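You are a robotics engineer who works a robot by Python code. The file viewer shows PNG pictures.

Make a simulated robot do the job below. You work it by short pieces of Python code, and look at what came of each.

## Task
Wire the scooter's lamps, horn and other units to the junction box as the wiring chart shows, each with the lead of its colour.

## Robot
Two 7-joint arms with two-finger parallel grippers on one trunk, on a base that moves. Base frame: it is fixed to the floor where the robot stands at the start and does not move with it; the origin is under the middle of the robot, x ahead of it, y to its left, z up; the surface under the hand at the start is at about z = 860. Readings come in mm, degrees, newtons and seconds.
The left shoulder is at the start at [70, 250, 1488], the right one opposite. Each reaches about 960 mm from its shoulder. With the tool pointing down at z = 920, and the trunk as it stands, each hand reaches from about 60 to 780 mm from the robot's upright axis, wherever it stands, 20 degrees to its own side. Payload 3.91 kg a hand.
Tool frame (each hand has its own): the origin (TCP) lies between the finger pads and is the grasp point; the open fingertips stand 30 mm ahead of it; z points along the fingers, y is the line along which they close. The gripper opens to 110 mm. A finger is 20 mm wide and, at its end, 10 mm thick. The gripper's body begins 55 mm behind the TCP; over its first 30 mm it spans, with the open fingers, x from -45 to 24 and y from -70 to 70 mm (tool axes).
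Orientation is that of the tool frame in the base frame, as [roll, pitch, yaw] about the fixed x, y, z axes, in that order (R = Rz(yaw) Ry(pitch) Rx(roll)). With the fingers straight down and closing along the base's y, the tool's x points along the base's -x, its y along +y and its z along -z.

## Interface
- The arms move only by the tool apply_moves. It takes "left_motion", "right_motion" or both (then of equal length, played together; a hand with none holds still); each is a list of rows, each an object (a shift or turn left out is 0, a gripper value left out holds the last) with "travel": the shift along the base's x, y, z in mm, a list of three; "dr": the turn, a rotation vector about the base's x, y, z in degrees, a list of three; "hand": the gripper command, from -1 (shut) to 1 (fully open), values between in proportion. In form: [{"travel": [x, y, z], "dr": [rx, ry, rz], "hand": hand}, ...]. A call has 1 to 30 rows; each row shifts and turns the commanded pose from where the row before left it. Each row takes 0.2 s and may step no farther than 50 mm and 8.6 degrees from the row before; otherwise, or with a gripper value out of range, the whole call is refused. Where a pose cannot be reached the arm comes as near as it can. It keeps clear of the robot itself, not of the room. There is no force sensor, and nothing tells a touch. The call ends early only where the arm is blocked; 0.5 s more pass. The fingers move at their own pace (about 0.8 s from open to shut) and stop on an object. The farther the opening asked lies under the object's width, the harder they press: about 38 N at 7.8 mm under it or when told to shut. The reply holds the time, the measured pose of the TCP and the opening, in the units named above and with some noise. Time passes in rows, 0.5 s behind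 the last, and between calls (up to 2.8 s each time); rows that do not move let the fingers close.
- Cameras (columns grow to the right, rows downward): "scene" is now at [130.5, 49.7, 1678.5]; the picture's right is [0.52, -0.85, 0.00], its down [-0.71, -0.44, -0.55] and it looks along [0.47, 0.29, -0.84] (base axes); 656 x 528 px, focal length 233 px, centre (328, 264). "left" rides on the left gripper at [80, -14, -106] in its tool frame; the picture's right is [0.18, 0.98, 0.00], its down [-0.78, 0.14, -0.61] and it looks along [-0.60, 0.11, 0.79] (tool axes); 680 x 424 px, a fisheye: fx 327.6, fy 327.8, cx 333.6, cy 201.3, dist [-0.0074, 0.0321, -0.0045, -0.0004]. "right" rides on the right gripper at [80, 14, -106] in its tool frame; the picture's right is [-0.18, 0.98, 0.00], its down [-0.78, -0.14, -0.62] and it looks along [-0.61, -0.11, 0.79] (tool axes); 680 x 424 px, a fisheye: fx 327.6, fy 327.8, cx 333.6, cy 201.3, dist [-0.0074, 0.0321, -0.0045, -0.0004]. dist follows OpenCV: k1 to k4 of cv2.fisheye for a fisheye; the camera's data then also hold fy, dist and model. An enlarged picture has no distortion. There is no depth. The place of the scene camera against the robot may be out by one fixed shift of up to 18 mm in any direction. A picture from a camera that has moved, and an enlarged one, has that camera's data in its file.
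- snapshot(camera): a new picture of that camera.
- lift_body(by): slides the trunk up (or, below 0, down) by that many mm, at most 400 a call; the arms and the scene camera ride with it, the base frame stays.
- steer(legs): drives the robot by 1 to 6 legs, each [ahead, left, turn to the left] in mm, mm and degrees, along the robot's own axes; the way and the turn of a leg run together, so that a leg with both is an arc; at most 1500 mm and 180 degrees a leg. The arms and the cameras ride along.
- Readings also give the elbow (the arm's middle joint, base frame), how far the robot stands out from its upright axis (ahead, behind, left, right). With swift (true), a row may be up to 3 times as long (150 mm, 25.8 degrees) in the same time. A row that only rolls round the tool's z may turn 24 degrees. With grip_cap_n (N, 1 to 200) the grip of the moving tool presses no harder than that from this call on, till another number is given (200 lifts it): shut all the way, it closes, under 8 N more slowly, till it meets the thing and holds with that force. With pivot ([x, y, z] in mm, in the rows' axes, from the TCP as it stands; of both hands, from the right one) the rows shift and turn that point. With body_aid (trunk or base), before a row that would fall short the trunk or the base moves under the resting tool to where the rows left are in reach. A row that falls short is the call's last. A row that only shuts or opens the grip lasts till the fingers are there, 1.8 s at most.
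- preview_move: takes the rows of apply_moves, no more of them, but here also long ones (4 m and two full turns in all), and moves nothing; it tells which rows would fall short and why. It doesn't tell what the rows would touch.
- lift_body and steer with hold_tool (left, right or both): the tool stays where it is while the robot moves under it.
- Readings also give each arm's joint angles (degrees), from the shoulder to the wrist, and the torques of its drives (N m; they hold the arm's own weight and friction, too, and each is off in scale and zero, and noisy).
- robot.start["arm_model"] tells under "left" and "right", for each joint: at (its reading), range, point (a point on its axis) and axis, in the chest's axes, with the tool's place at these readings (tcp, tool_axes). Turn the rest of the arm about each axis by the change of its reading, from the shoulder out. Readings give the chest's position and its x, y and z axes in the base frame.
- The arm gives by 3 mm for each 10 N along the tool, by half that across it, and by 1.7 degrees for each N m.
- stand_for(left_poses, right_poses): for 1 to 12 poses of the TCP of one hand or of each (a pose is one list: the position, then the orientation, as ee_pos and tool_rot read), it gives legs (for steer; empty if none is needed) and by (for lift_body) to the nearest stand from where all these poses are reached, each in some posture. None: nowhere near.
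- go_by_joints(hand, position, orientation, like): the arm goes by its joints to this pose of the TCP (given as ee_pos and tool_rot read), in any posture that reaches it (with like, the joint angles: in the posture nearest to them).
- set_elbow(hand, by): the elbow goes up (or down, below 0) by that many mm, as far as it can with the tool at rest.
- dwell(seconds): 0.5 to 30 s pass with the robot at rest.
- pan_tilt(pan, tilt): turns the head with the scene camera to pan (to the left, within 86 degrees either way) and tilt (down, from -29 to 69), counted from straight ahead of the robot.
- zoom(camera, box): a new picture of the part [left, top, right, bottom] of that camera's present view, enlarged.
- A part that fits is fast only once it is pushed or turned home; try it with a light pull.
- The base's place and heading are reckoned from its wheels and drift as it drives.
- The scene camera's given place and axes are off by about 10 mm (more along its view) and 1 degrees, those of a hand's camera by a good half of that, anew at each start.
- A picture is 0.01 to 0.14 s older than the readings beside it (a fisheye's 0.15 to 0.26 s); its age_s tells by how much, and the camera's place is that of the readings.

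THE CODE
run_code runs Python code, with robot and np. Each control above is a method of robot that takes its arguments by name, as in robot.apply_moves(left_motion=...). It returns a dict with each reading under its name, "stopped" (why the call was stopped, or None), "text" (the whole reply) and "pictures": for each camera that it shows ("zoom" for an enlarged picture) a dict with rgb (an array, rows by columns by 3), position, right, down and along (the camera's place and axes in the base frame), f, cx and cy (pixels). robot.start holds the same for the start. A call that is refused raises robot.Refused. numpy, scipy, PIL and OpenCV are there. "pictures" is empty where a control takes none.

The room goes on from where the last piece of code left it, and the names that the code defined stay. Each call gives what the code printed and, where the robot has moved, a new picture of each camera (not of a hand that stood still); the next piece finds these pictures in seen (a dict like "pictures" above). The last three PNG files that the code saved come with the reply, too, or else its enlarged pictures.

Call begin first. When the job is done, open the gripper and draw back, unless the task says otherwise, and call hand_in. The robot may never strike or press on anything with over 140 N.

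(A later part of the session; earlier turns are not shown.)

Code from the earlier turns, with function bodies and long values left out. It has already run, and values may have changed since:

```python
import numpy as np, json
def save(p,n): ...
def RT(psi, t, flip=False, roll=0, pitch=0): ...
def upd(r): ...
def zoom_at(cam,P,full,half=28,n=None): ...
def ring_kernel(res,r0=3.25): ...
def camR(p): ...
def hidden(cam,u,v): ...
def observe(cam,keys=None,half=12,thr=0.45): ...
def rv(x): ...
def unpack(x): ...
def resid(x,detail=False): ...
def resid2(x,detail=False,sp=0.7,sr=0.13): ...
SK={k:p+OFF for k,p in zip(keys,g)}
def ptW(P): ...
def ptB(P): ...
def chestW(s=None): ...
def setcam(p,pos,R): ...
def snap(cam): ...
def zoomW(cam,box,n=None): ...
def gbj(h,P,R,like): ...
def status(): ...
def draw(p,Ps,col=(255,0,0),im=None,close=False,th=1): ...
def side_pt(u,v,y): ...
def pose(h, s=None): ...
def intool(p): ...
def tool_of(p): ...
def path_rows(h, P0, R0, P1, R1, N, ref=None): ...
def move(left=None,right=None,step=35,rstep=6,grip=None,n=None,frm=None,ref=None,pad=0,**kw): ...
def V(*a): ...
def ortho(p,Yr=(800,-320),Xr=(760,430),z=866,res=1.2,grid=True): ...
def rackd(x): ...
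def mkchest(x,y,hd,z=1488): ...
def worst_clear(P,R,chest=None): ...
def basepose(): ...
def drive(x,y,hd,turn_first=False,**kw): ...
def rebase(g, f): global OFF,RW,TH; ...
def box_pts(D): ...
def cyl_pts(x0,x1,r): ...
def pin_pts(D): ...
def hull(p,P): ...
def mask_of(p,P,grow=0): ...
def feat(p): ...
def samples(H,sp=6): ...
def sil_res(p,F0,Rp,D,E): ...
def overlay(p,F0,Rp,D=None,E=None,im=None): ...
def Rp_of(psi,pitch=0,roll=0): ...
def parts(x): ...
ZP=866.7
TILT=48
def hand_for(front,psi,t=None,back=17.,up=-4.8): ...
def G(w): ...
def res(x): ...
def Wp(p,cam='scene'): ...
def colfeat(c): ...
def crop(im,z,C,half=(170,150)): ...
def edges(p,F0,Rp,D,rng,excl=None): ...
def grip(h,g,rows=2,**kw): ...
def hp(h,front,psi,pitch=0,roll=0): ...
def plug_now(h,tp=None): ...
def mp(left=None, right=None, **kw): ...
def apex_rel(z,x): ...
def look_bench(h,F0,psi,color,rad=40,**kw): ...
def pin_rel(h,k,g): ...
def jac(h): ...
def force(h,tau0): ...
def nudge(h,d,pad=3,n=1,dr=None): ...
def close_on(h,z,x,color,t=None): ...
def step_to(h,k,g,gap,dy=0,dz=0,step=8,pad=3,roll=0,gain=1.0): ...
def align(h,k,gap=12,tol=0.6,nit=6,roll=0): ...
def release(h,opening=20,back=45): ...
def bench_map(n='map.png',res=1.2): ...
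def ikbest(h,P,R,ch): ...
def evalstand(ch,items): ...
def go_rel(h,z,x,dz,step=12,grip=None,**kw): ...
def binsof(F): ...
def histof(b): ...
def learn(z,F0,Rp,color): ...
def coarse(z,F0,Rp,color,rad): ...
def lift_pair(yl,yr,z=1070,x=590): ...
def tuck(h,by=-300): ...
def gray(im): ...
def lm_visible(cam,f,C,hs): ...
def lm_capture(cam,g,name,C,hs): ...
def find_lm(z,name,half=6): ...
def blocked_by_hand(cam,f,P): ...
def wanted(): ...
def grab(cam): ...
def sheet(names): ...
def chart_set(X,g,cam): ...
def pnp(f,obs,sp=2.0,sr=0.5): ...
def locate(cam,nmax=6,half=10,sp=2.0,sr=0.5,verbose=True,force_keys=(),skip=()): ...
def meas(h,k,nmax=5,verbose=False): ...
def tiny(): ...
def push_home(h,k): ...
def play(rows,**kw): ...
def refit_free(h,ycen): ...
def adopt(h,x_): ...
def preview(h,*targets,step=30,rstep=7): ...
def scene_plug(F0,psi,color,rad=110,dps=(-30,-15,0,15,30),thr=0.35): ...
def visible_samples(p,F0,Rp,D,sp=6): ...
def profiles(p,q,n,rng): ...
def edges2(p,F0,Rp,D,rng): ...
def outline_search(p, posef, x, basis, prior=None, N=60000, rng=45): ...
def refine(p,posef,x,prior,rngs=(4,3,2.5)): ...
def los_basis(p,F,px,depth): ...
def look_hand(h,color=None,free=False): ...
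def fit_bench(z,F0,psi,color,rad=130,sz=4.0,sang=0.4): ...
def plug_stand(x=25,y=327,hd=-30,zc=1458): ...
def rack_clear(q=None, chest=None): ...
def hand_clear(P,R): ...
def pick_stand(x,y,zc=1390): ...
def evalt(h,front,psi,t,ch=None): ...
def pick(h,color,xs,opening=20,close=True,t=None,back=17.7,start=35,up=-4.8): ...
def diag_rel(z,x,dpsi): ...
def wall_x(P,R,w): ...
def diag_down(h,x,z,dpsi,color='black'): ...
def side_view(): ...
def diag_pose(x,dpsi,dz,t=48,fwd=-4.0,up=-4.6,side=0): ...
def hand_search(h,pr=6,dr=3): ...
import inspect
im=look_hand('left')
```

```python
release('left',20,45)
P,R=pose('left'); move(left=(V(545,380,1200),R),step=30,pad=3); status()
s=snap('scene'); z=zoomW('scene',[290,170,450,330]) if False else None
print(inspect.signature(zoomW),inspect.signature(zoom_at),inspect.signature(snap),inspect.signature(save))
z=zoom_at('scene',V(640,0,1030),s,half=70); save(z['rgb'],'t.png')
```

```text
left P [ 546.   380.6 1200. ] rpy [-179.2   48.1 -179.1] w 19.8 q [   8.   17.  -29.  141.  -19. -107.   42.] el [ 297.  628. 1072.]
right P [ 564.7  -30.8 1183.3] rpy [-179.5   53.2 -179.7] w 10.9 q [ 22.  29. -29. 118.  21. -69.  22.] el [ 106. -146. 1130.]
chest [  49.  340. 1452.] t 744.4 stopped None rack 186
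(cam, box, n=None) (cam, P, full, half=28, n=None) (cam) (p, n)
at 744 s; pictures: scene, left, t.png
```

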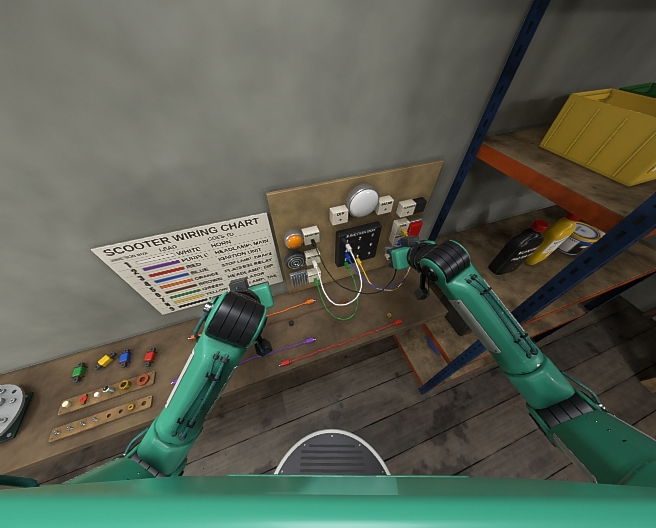

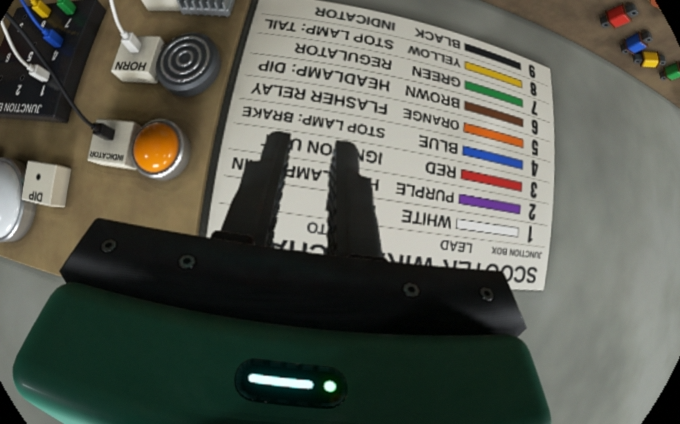

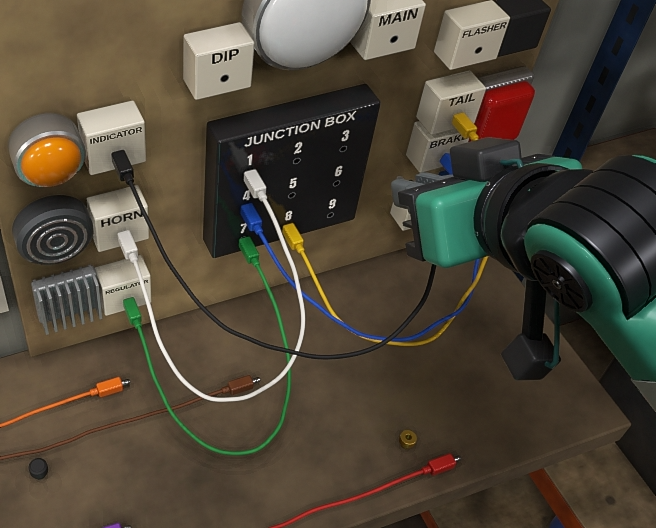

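```python
mp(right=((660,-48,1110),0),step=20,pad=1)
mp(right=((675,-48,1040),0),step=15,pad=3); status()
s=snap('scene'); z1=zoom_at('scene',V(640,0,1030),s,half=60)
im=look_hand('right'); save(im,'t2.png'); save(z1['rgb'],'t.png')
```

```text
left P [ 546.4  380.3 1199.9] rpy [-179.2   48.  -179.1] w 19.8 q [   8.   17.  -29.  141.  -19. -107.   42.] el [ 297.  628. 1072.]
right P [ 637.8  -47.8 1060.3] rpy [-179.5   53.2 -179.7] w 10.9 q [ 23.  23. -32.  94.  18. -50.  16.] el [ 128. -113. 1117.]
chest [  50.  339. 1452.] t 748.2 stopped None rack 198
right black in hand: front [18.31 -0.5   3.29] y/p/r [0.  3.3 0.1] q [56.    0.48  0.73] w 10.9
at 748 s; pictures: scene, right, t2.png, t.png
```

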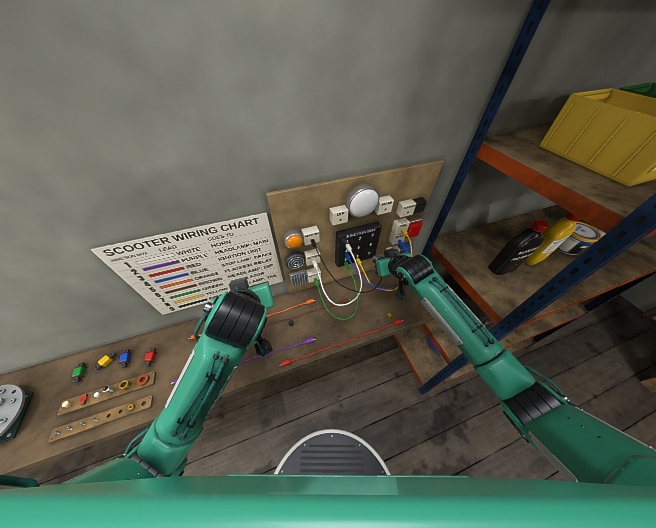

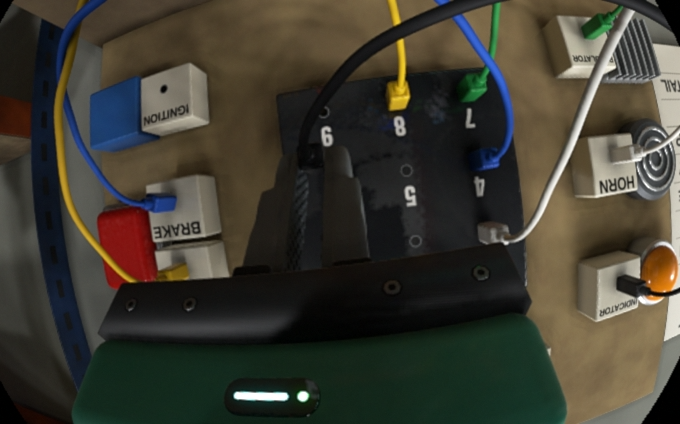

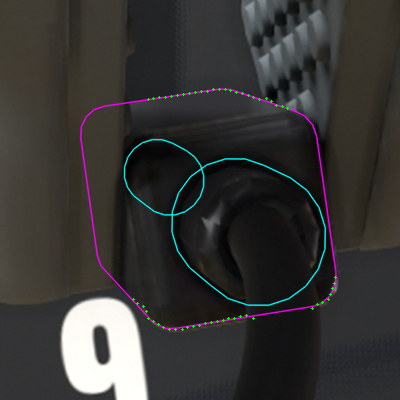

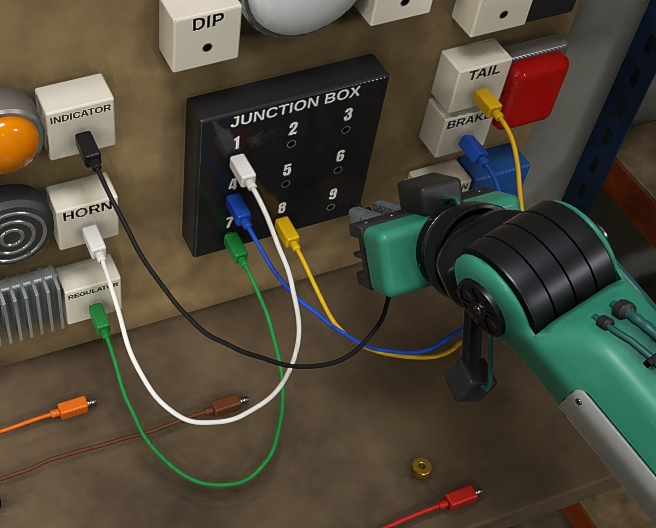

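```python
mp(right=(SK['j9']+V(-28,0,0),0),step=12,pad=3); status()
im=look_hand('right')
align('right','j9')
im=look_hand('right'); save(im,'t.png')
align('right','j9')
```

```text
left P [ 546.3  380.3 1199.9] rpy [-179.2   48.  -179.1] w 19.8 q [   8.   17.  -29.  141.  -19. -107.   42.] el [ 297.  628. 1072.]
right P [ 650.   -47.4 1023.7] rpy [179.6  53.4 179.6] w 10.9 q [ 23.  21. -33.  88.  18. -44.  15.] el [ 136. -101. 1112.]
chest [  50.  339. 1452.] t 749.7 stopped None rack 206
right black in hand: front [18.15 -0.47  3.32] y/p/r [-0.1  3.2  0. ] q [56.    0.46  0.82] w 10.9
right j9 front [-29.09  -1.05   0.82] tip [-1.11  0.85] rpy [ 0.3 -0.1 -0.4] d8 ign regR hornL d7 e0.05
right j9 front [-11.31  -0.06   0.65] tip [-0.03  0.6 ] rpy [-0.2  0.3  0.2] d8 ign regR d7 ignL e0.03
right black in hand: front [18.2  -0.45  3.32] y/p/r [-0.   3.2  0.1] q [56.    0.42  0.88] w 10.9
right j9 front [-11.27  -0.04   0.66] tip [0.   0.61] rpy [-0.1  0.4  0.3] d8 ign regR d7 ignL e0.03
right j9 front [-12.13  -0.01  -0.45] tip [-0.05 -0.42] rpy [ 0.2 -0.2 -0.2] d8 ign d7 ignL ignR e0.05
at 752 s; pictures: scene, right, t.png
```

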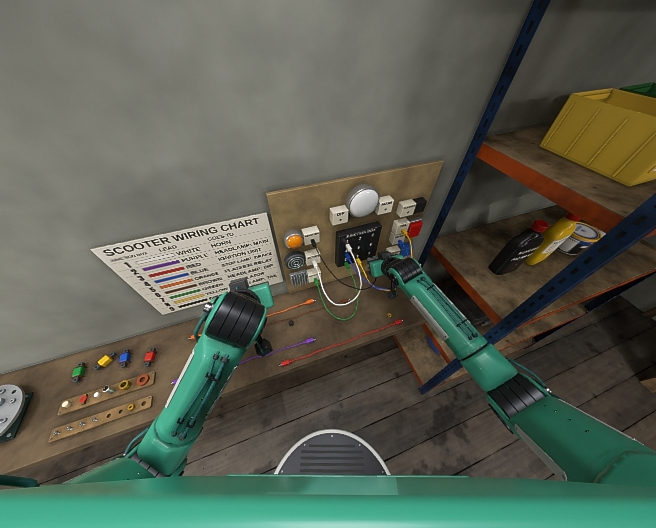

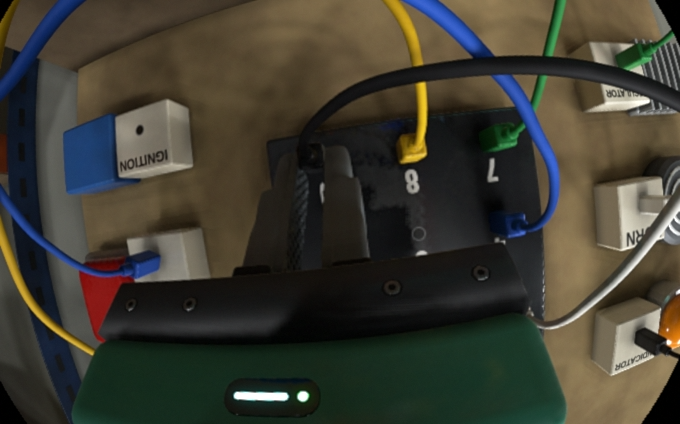

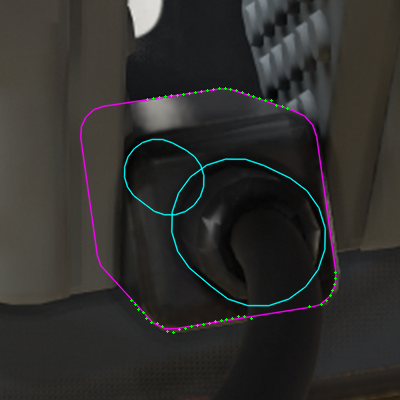

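```python
tiny(); push_home('right','j9'); im=look_hand('right'); save(im,'t.png')
```

```text
right j9 front [-6.28  0.35  0.01] tip [0.33 0.02] rpy [ 0.2 -0.1 -0.2] d8 ign d7 ignL ignR e0.05
   cmd -5.5 force [ 3.3 -0.5 -0.6]
right j9 front [-2.92  0.35  0.03] tip [0.32 0.04] rpy [ 0.3 -0.1 -0.2] d8 ign d7 ignL ignR e0.04
   cmd 0.5 force [13.1 -1.7 -2.6]
right j9 front [1.74 0.31 0.01] tip [ 0.29 -0.01] rpy [ 0.3  0.1 -0.1] d8 ign d7 ignL ignR e0.03
   cmd 4.5 force [ 9.6 -1.4  0.1]
right j9 front [1.74 0.3  0.02] tip [ 0.29 -0.  ] rpy [ 0.3  0.2 -0.1] d8 ign d7 ignL ignR e0.03
   cmd 7.0 force [16.4 -2.2 -3.7]
right j9 front [1.67 0.33 0.01] tip [0.31 0.08] rpy [ 0.2 -0.4 -0.2] d8 ign d7 ignL ignR e0.05
   pull test: moved -0.07 force [-2.2 -0.1 -0.2]
right black in hand: front [17.97 -0.55  3.37] y/p/r [ 0.   2.7 -0.1] q [50.    0.11  0.9 ] w 10.9
at 758 s; pictures: scene, right, t.png
```

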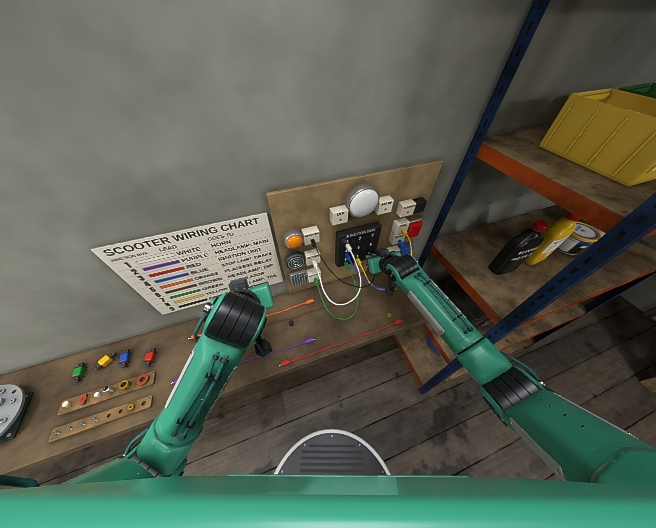

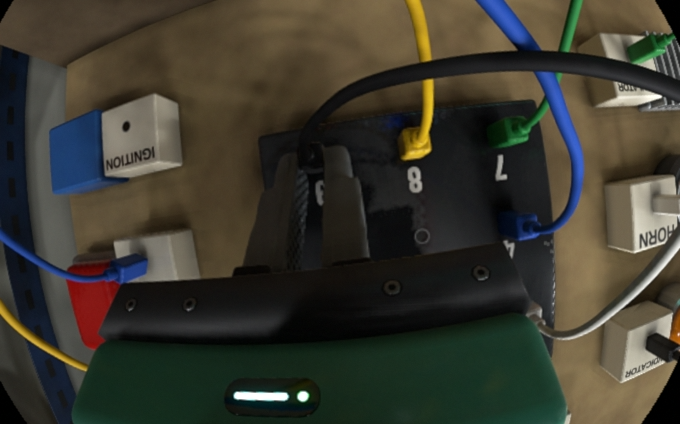

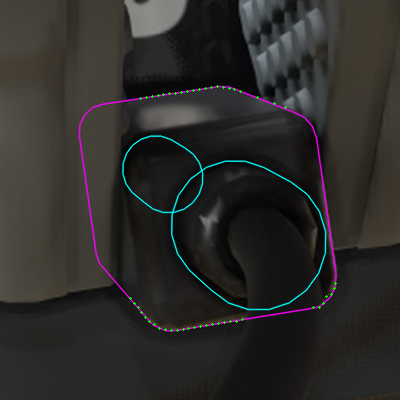

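```python
release('right',20,50)
P,R=pose('right'); move(right=(V(590,-48,1130),R),step=20,pad=3); status()
s=snap('scene'); z1=zoom_at('scene',V(640,0,1030),s,half=60); save(z1['rgb'],'t.png')
```

```text
left P [ 545.1  379.3 1200.7] rpy [-179.1   48.1 -179.1] w 19.8 q [   8.   17.  -28.  141.  -19. -107.   42.] el [ 296.  626. 1072.]
right P [ 588.4  -47.7 1129.8] rpy [179.6  53.6 179.7] w 19.8 q [ 21.  29. -30. 109.  21. -60.  19.] el [  98. -141. 1128.]
chest [  47.  339. 1452.] t 762.5 stopped None rack 187
at 763 s; pictures: scene, right, t.png
```

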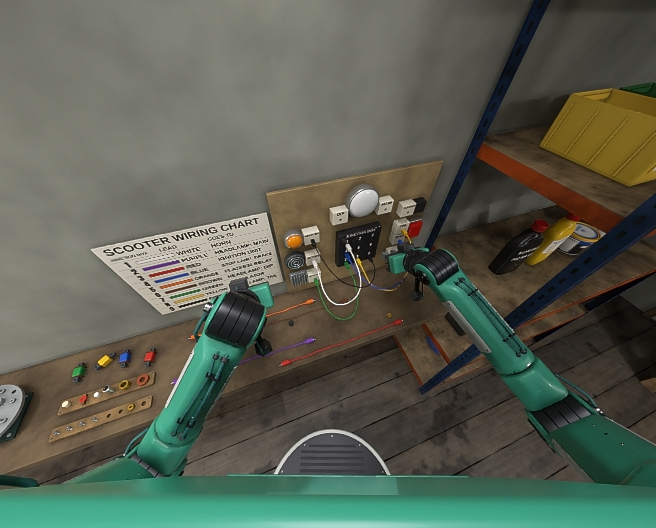

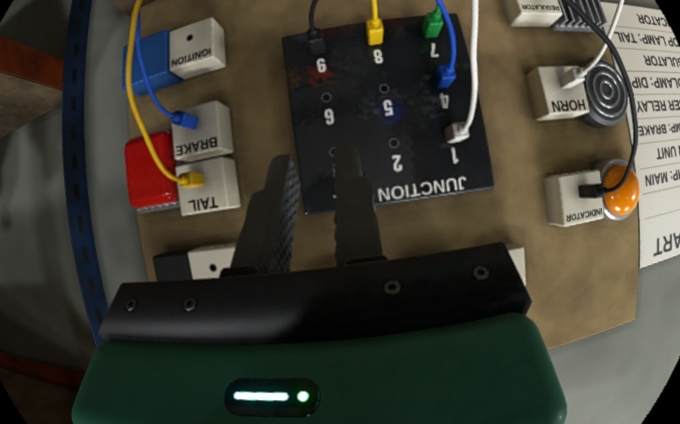

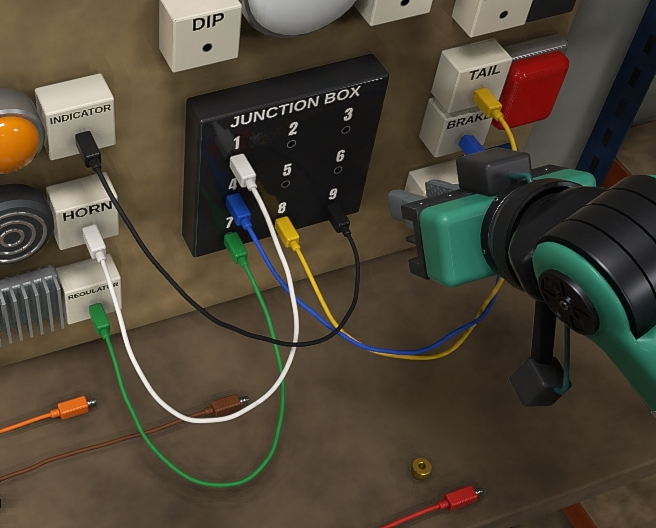

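```python
P,R=pose('right'); move(right=(V(540,60,1230),R),step=30,pad=1)
pick_stand(70,470); status()
```

```text
base (array([ 42.64, 339.03]), np.float64(0.40168151927568907)) None
base (array([ 73.64, 468.49]), np.float64(0.10168151927568836)) None
left P [ 572.5  511.9 1199.8] rpy [-179.4   48.  -178.7] w 19.8 q [  24.    0.  -41.  130.  -16. -110.   34.] el [ 317.  710. 1036.]
right P [ 569.2  190.6 1231.2] rpy [ 179.7   53.6 -179.7] w 19.8 q [ 16.  38. -11. 143.  21. -94.  36.] el [ 251.  -21. 1091.]
chest [  75.  467. 1391.] t 771.8 stopped None rack 248
at 772 s; pictures: scene, right, left
```

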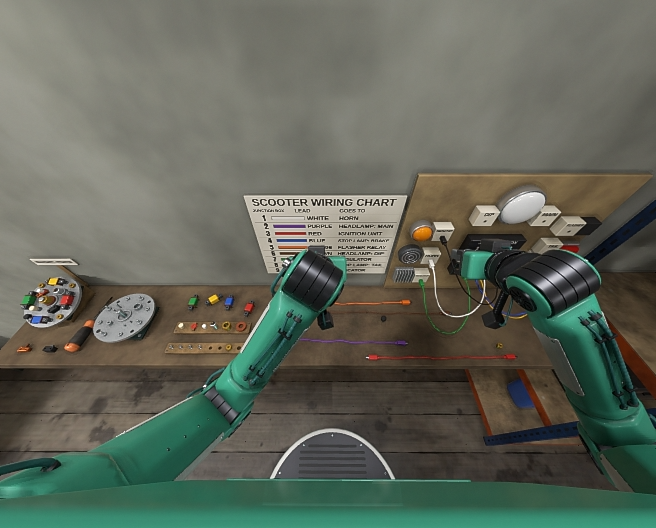

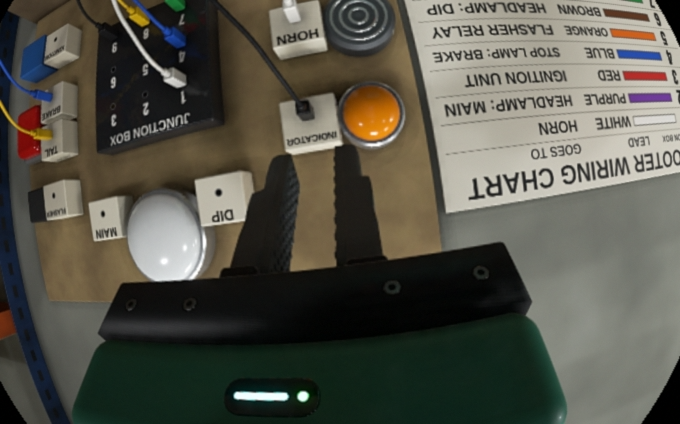

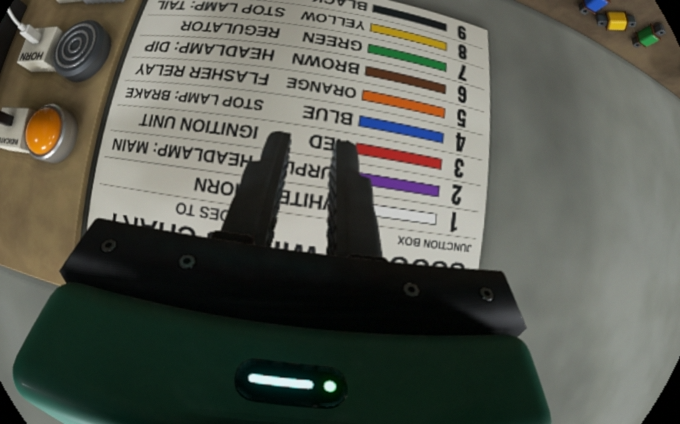

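```python
g,f,obs=locate('right',half=16,sp=10,sr=1.5); print([o[0] for o in obs]); rebase(g,f)
P,R=pose('left'); move(left=(V(560,830,1200),RT(20,48)),step=35,pad=3); status()
bench_map('t.png',res=1.2)
```

```text
right pnp ['dip', 'hornL', 'j2', 'main', 'c6', 'tailL'] d [ 1.14 -1.3   0.87 -0.08  0.01 -0.33] res [0.01 0.06 0.04 0.01 0.15 0.06] failed []
['dip', 'hornL', 'j2', 'main', 'c6', 'tailL']
rebase: yaw -0.33 shift [ 1.14 -1.3   0.87]
left P [ 558.9  830.  1199. ] rpy [ 180.    48.1 -159.9] w 19.8 q [   9.   24.    3.  141.    6. -105.   27.] el [ 221.  884. 1030.]
right P [ 570.4  189.4 1230.7] rpy [179.7  53.6 180. ] w 19.8 q [ 16.  38. -11. 143.  21. -95.  36.] el [ 247.  -21. 1089.]
chest [  77.  468. 1390.] t 774.4 stopped None rack 248
at 774 s; pictures: scene, left, t.png
```

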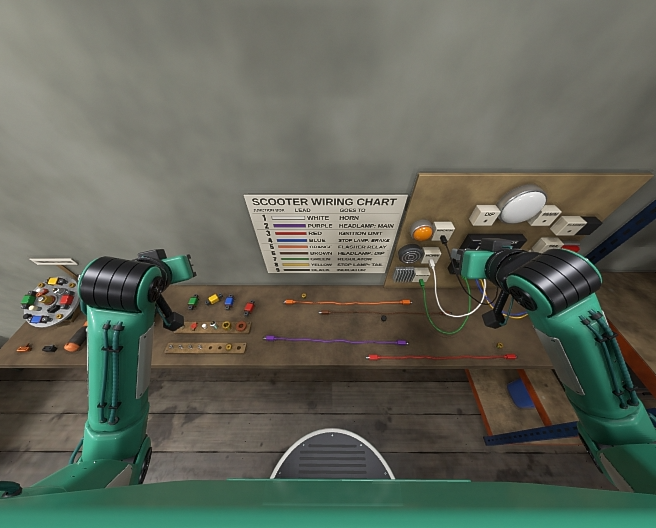

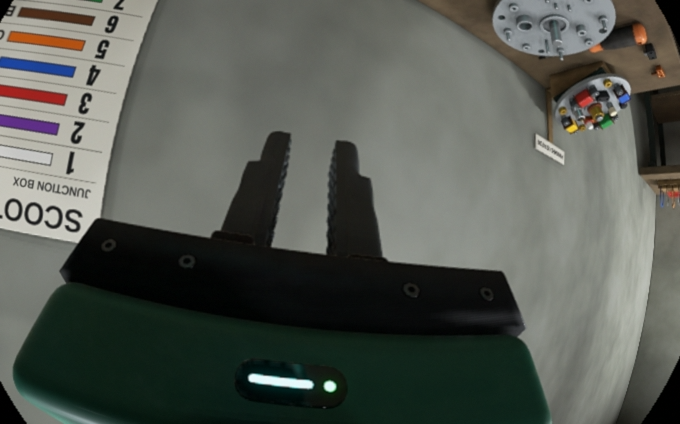

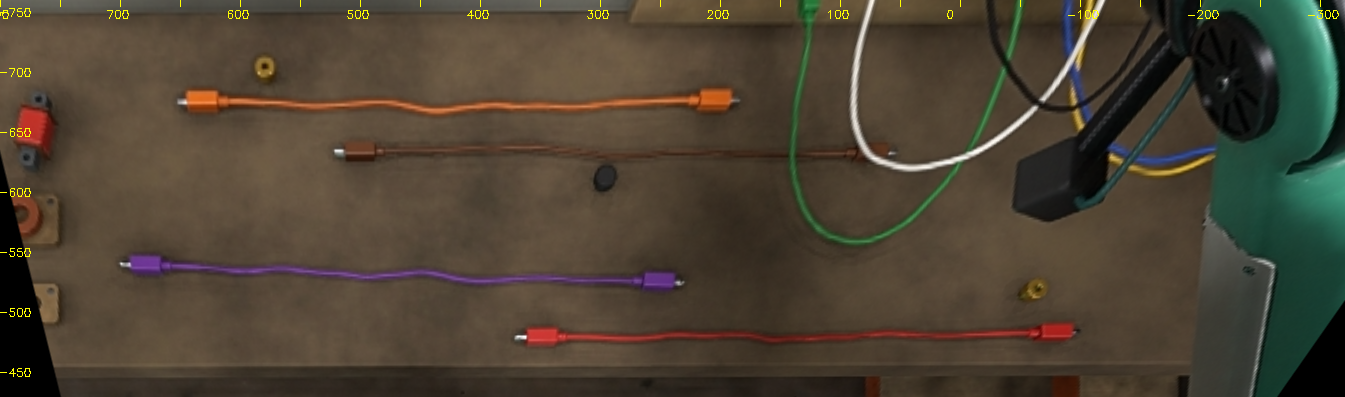

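```python
x,im=scene_plug(V(637,512,ZP),90,'brown',thr=0.2); save(im,'t.png'); xb=x
for t in (15,25,35):
    for y in (512,662): evalt('right',(637,y,ZP),90,t)
print(TILT)
```

```text
scene brown [637.9 513.3 866.7  90. ] score 0.72
right (637, 512, 866.7) 90 15 err 0 margin 37 [ 53.  14. -84.  76.  63. -65. -29.] wrist [ 637.  449. 1072.] worst 404
right (637, 662, 866.7) 90 15 err 0 margin 16 [ 55.  -7. -86.  55.  64. -64. -28.] wrist [ 637.  599. 1072.] worst 500
right (637, 512, 866.7) 90 25 err 0 margin 41 [ 49.  18. -79.  78.  67. -59. -36.] wrist [ 637.  413. 1061.] worst 377
right (637, 662, 866.7) 90 25 err 0 margin 21 [ 51.  -2. -81.  60.  65. -57. -32.] wrist [ 637.  563. 1061.] worst 496
right (637, 512, 866.7) 90 35 err 0 margin 45 [ 54.  22. -88.  78.  83. -44. -43.] wrist [ 637.  380. 1044.] worst 355
right (637, 662, 866.7) 90 35 err 0 margin 24 [ 48.   1. -77.  62.  69. -51. -40.] wrist [ 637.  530. 1044.] worst 487
48
at 774 s; pictures: t.png
```

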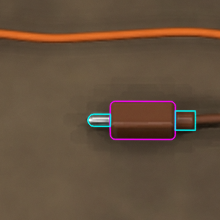

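```python
tiny()
T1=hand_for(V(590,400,ZP+260),45,35); T2=hand_for(V(xb[0],xb[1],ZP+90),90,25)
print(preview('right',T1,T2)[:300])
move(right=T1,step=35); move(right=T2,step=30,pad=1); status()
pick('right','brown',xb,opening=20,t=25); status()
```

```text
every row is in reach
left P [ 557.8  830.8 1199.3] rpy [-179.9   48.2 -159.9] w 19.8 q [   9.   24.    3.  141.    6. -105.   27.] el [ 221.  884. 1030.]
right P [638.2 493.  982.1] rpy [179.9  25.3 -90.1] w 19.8 q [ 39.  15. -54.  88.  55. -81. -38.] el [ 398.  135. 1096.]
chest [  78.  473. 1390.] t 778.9 stopped None rack 407
right brown plug [639.1 512.9 868.3  89.8   0.1   0.2] q [142.     0.36   0.91] apex [-18.2   0.7  29.8] dyaw -0.1
right brown plug [638.8 513.9 867.6  89.7  -0.    0. ] q [151.     0.44   0.83] apex [-17.7  -0.1   9.8] dyaw 0.1
right brown plug [639.2 514.  868.2  90.   -0.    0.1] q [153.     0.32   0.97] apex [-18.3   1.1  -1.3] dyaw -0.2
right brown plug [640.8 513.5 868.   90.    0.1  -0.1] q [146.     0.49   0.95] apex [-17.3  -0.3  -3.5] dyaw -0.2
right brown plug [639.3 513.3 866.7  89.9   0.2  -0. ] q [154.     0.38   0.97] apex [-17.6  -0.2  -3.4] dyaw 0.3
right brown plug [640.3 513.7 868.4  90.1  -0.1   0.2] q [155.     0.35   0.97] apex [-17.4  -0.2  -3.6] dyaw 0.3
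Traceback (most recent call last):
  File "code116", line 5, in <module>
    pick('right','brown',xb,opening=20,t=25); status()
    ~~~~^^^^^^^^^^^^^^^^^^^^^^^^^^^^^^^^^^^^
  File "code86", line 17, in pick
    if owed>3: nudge(h,[0,0,owed+1]); ims.append(im); raise RuntimeError('descent stalled; eased off')
                                                      ^^^^^^^^^^^^^^^^^^^^^^^^^^^^^^^^^^^^^^^^^^^^^^^^
RuntimeError: descent stalled; eased off
at 786 s; pictures: scene, right, t.png
```

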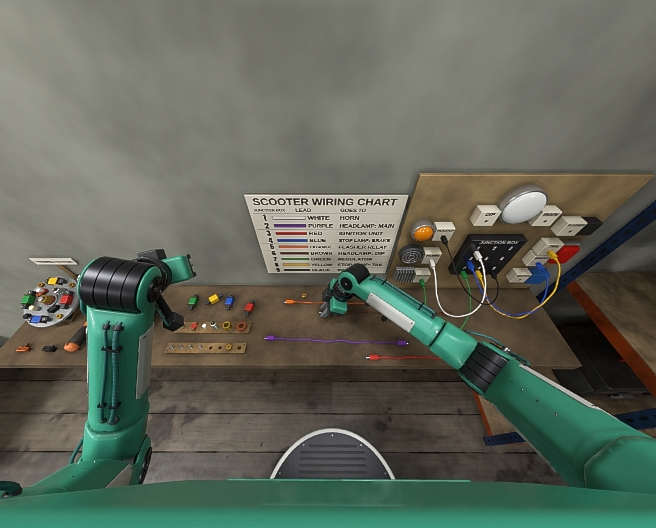

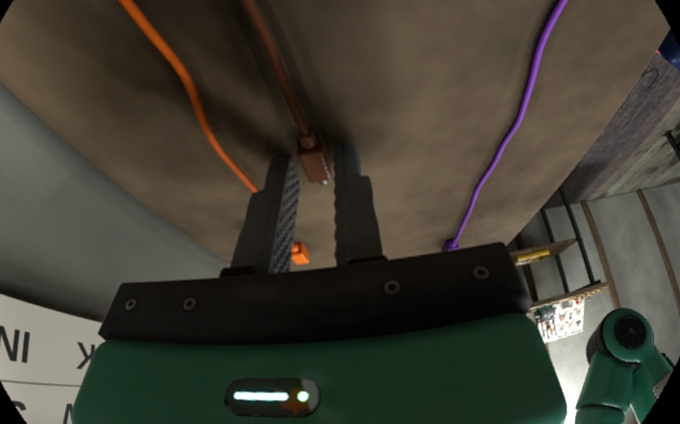

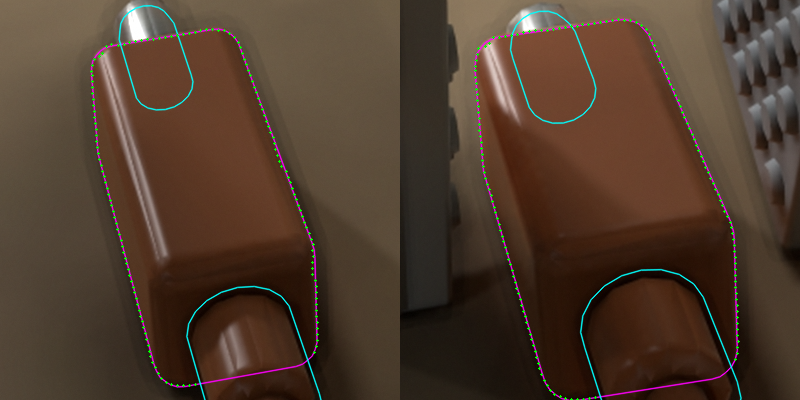

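```python
tiny()
upd(robot.dwell(seconds=0.5))
x,z,im=look_bench('right',V(639.5,513.5,ZP),90,'brown',rad=60)
a=apex_rel(z,x)
if a[2]>-1.5:
    go_rel('right',z,x,0,step=3,t=25,back=17.7,up=-2.6); x,z,im=look_bench('right',x[:3],x[3],'brown',rad=45)
im2=close_on('right',z,x,'brown',25); save(np.hstack([im,im2]),'t.png'); status()
```

```text
right brown plug [638.7 513.5 867.9  90.    0.   -0.1] q [153.     0.48   0.96] apex [-17.8  -0.3  -2.6] dyaw -0.2
right brown in hand: front [17.39 -0.38  3.1 ] y/p/r [-0.3  1.1  0.1] q [64.    0.38  0.94] w 10.8
left P [ 558.2  831.1 1199.1] rpy [ 179.9   48.1 -159.9] w 19.8 q [   9.   24.    3.  141.    6. -105.   27.] el [ 221.  884. 1030.]
right P [639.1 492.5 896.9] rpy [179.8  24.8 -90.2] w 10.8 q [ 36.  13. -56.  79.  53. -72. -44.] el [ 379.  147. 1078.]
chest [  77.  470. 1392.] t 787.9 stopped None rack 416
at 788 s; pictures: scene, right, t.png
```

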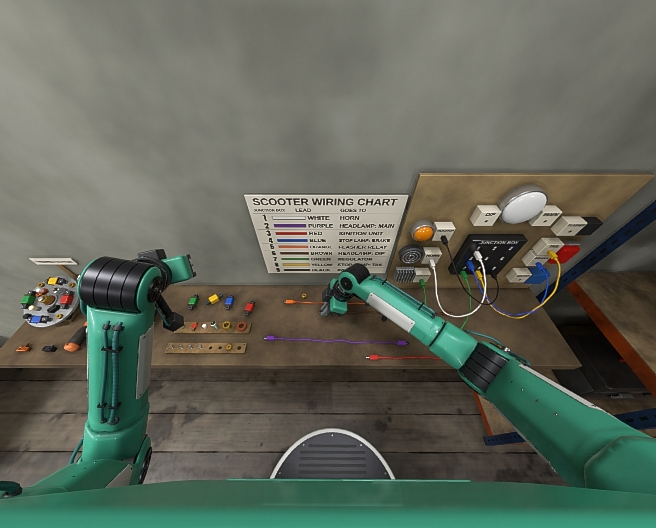

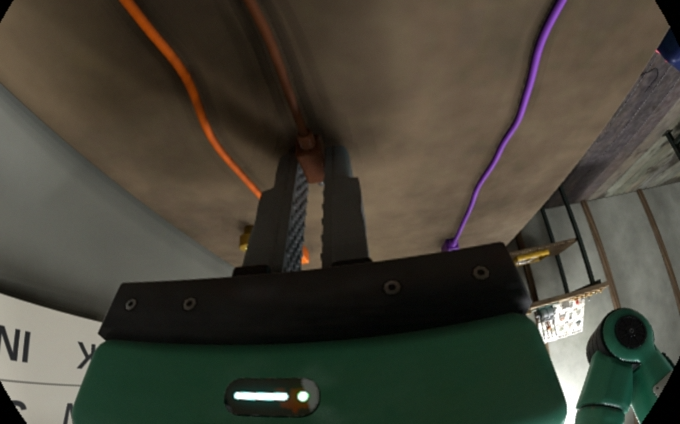

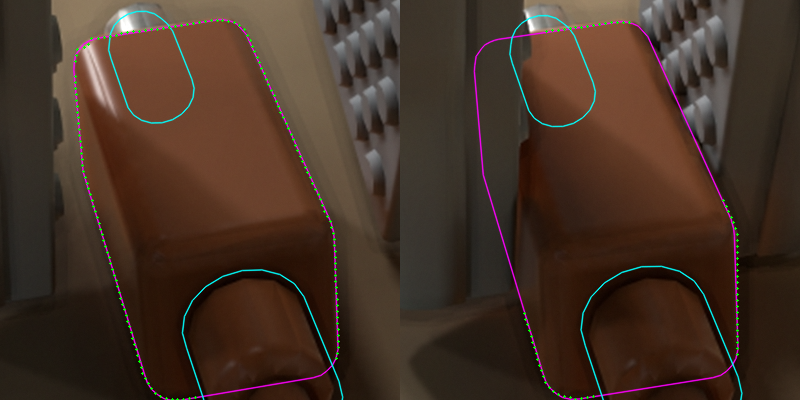

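```python
F,a=plug_now('right'); print(F,a); F0=F.copy()
mp(right=(F0+V(0,3,5),90),step=5)
mp(right=(F0+V(1,75,5),90),step=10,pad=3)
s=snap('scene'); z1=zoom_at('scene',V(630,250,866),s,half=45); save(z1['rgb'],'t.png')
```

```text
[639.47 513.39 868.54] [ 0.28  1.25 89.59]
at 791 s; pictures: scene, right, t.png
```

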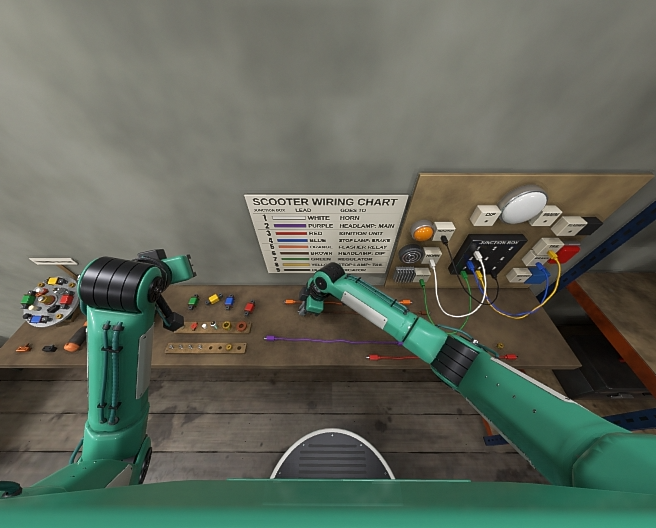

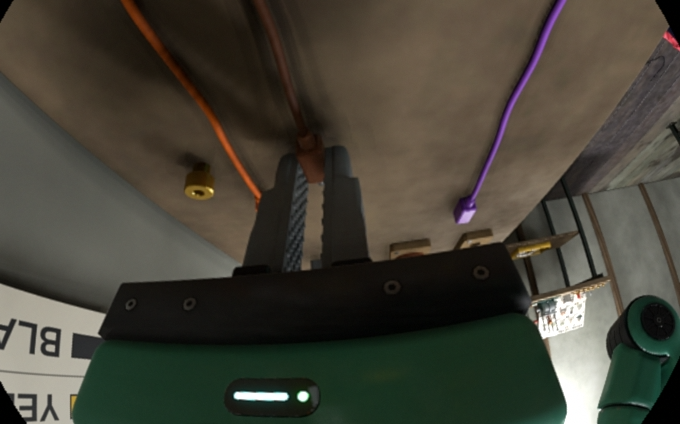

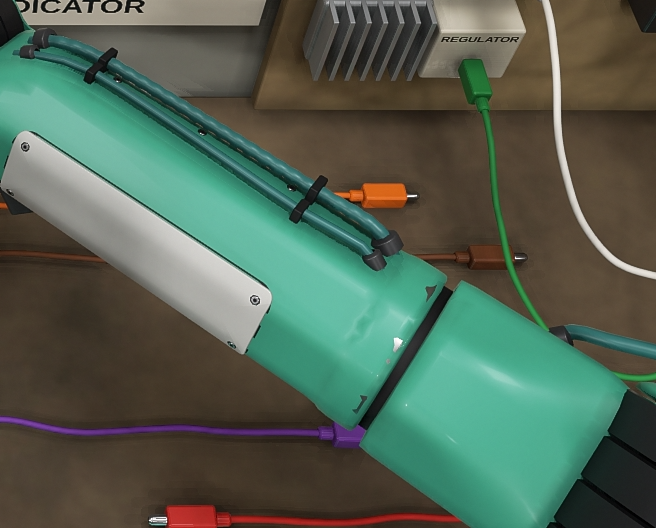

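```python
mp(right=(F0+V(-1,152,5),90),step=10)
mp(right=(F0+V(-1,152,0.3),90),step=3,pad=1)
grip('right',G(20),rows=2)
P,R=pose('right'); move(right=(P+V(0,-10,90),R),step=25)
move(right=hand_for(V(590,400,ZP+260),45,35),step=35)
move(right=hand_for(V(600,170,ZP+380),0,48),step=35,pad=3); status()
bench_map('t.png')
```

```text
left P [ 559.   830.9 1200.2] rpy [ 179.8   48.1 -159.9] w 19.8 q [   9.   24.    3.  141.    6. -105.   27.] el [ 220.  880. 1034.]
right P [ 567.4  168.1 1267.8] rpy [179.7  47.9 179.8] w 19.8 q [  25.   42.   -8.  142.   35. -104.   38.] el [ 288.  -43. 1125.]
chest [  78.  469. 1391.] t 802.1 stopped None rack 225
at 802 s; pictures: scene, right, t.png
```

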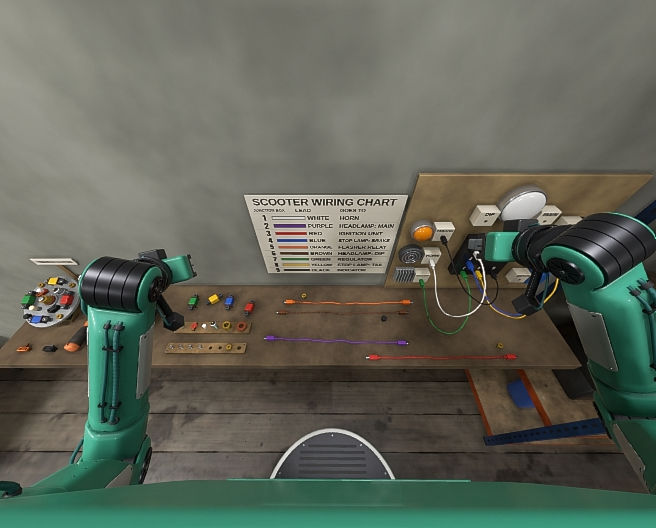

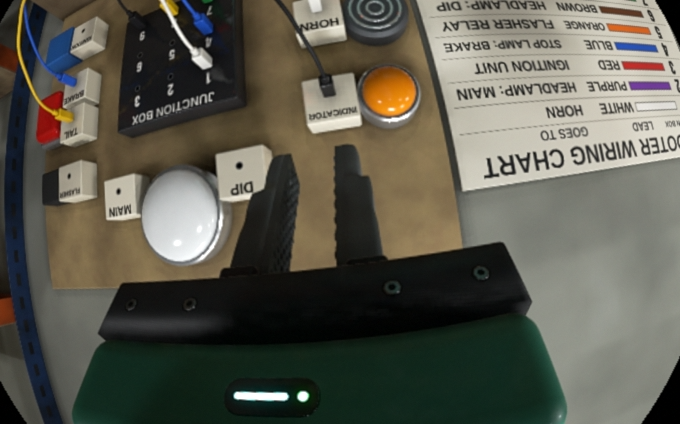

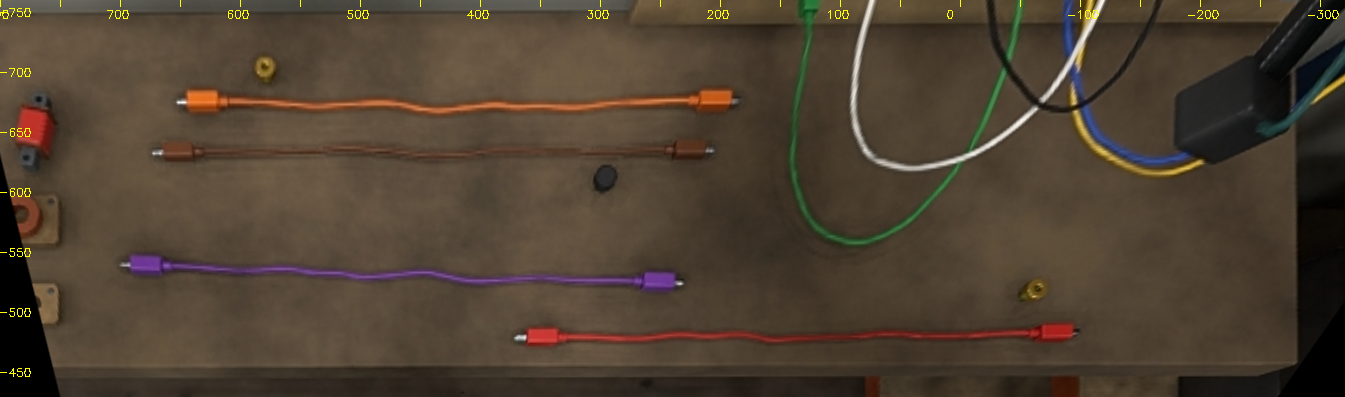

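```python
xl,iml=scene_plug(V(638,665,ZP),90,'brown',thr=0.2)
xr,imr=scene_plug(V(639,214,ZP),-90,'brown',thr=0.2)
drive(80,500,0); upd(robot.dwell(seconds=0.5))
g,f,obs=locate('right',half=16,sp=10,sr=1.5); rebase(g,f)
T0=hand_for(V(590,290,ZP+330),-25,50); T1=hand_for(V(600,280,ZP+170),-55,50); T2=hand_for(V(xr[0],xr[1]+25,ZP+75),-90,50); T3=hand_for(V(xr[0],xr[1],ZP),-90,50)
print(preview('right',T0,T1,T2,T3)[:400])
save(np.hstack([iml,imr]),'t.png')
```

```text
scene brown [637.5 664.  866.7  90. ] score 0.75
scene brown [639.5 213.5 866.7 -90. ] score 0.78
base (array([ 78.55, 497.59]), np.float64(-0.030572819868190493)) None
right pnp ['dip', 'hornL', 'j2', 'main', 'indL', 'c6'] d [-0.06 -0.95 -1.08 -0.05 -0.03  0.01] res [0.04 0.12 0.03 0.03 0.13 0.14] failed []
rebase: yaw 0.01 shift [-0.06 -0.95 -1.08]
every row is in reach
at 804 s; pictures: scene, right, left, t.png
```

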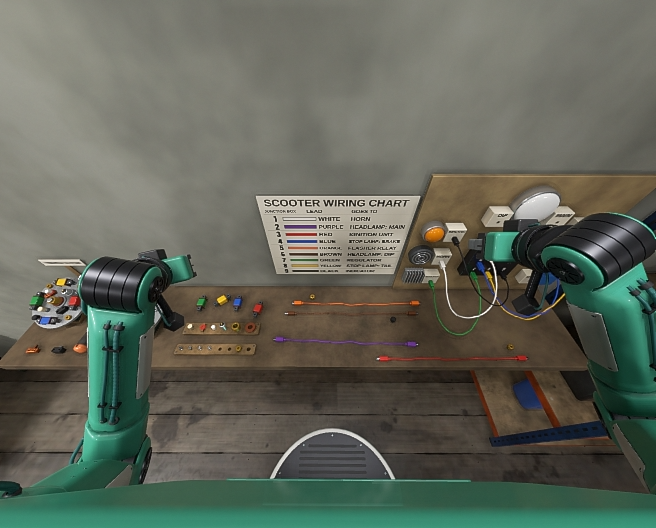

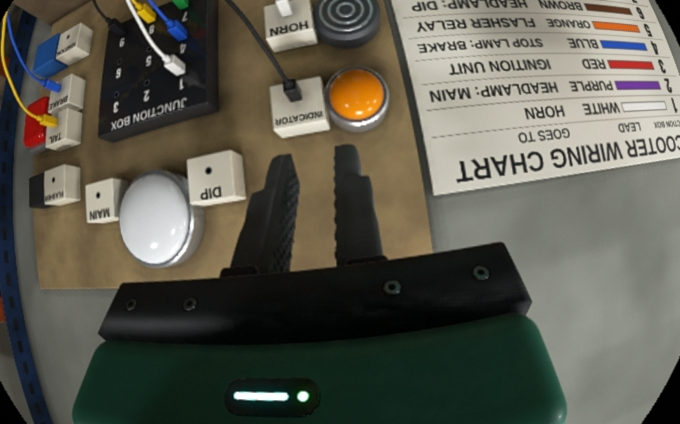

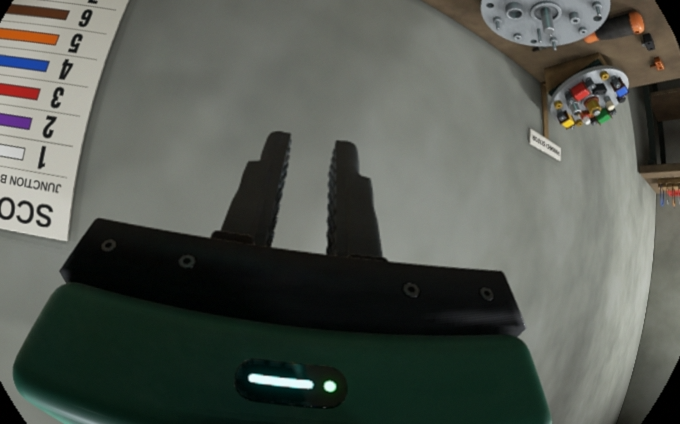

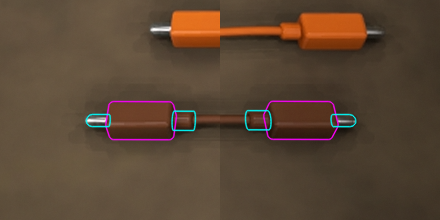

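```python
tiny()
move(right=T0,step=35); move(right=T1,step=35); print(preview('right',T2,T3)[:300]); move(right=T2,step=25,pad=3); status()
s=snap('scene'); z1=zoom_at('scene',V(630,280,930),s,half=60); save(z1['rgb'],'t.png')
```

```text
every row is in reach
left P [ 562.2  861.  1200. ] rpy [ 179.9   48.1 -159.9] w 19.8 q [   9.   24.    3.  141.    6. -105.   27.] el [ 220.  913. 1033.]
right P [639.8 271.2 964.7] rpy [179.5  50.   89.5] w 19.8 q [  65.   24. -101.   84.   48. -114.  157.] el [ 483.  106. 1230.]
chest [  83.  500. 1392.] t 810.4 stopped None rack 377
at 810 s; pictures: scene, right, t.png
```

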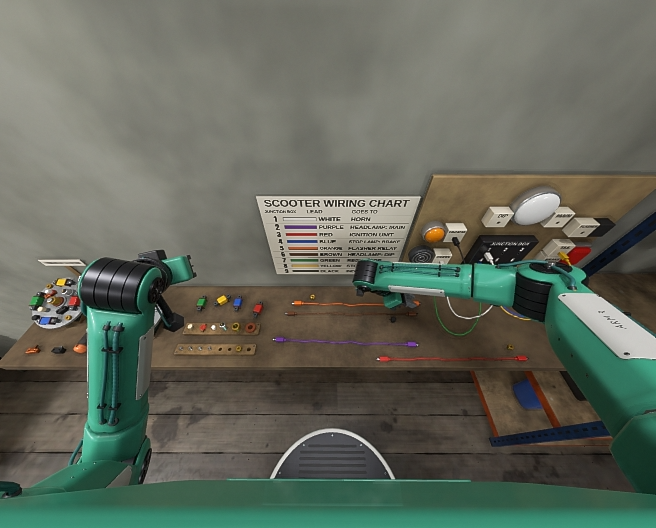

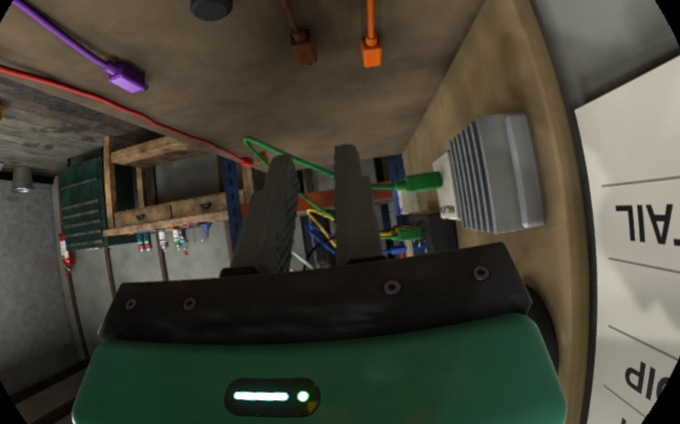

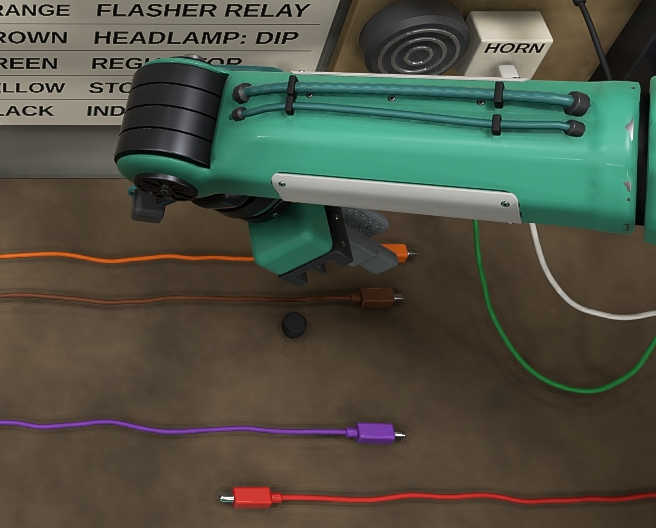

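```python
tiny(); pick('right','brown',xr,opening=20,t=50,up=-4.5); status()
```

```text
right brown plug [640.  217.5 867.1 -89.9   0.1   0. ] q [123.     0.25   0.98] apex [-16.4   2.   30.2] dyaw -0.3
right brown plug [639.  215.8 866.7 -90.1   0.2   0.1] q [115.     0.4    0.85] apex [-17.7  -0.9  10. ] dyaw 0.4
right brown plug [639.  216.2 868.  -89.8   0.2  -0. ] q [110.     0.26   0.94] apex [-19.1   0.2  -0.8] dyaw -0.3
right brown plug [638.7 214.5 866.5 -89.9   0.3  -0.1] q [110.     0.24   0.92] apex [-17.2  -0.   -4.7] dyaw 0.2
right brown in hand: front [16.55 -0.52  5.16] y/p/r [-0.1  0.4  0. ] q [39.    0.36  0.97] w 10.6
left P [ 562.5  860.9 1199.9] rpy [-180.    48.1 -159.9] w 19.8 q [   9.   24.    3.  141.    6. -105.   27.] el [ 225.  911. 1032.]
right P [638.5 248.  889.9] rpy [179.9  50.1  90.4] w 10.6 q [  60.   23. -104.   76.   44. -106.  155.] el [ 473.  114. 1196.]
chest [  81.  500. 1390.] t 816.0 stopped None rack 385
at 816 s; pictures: scene, right, t.png
```

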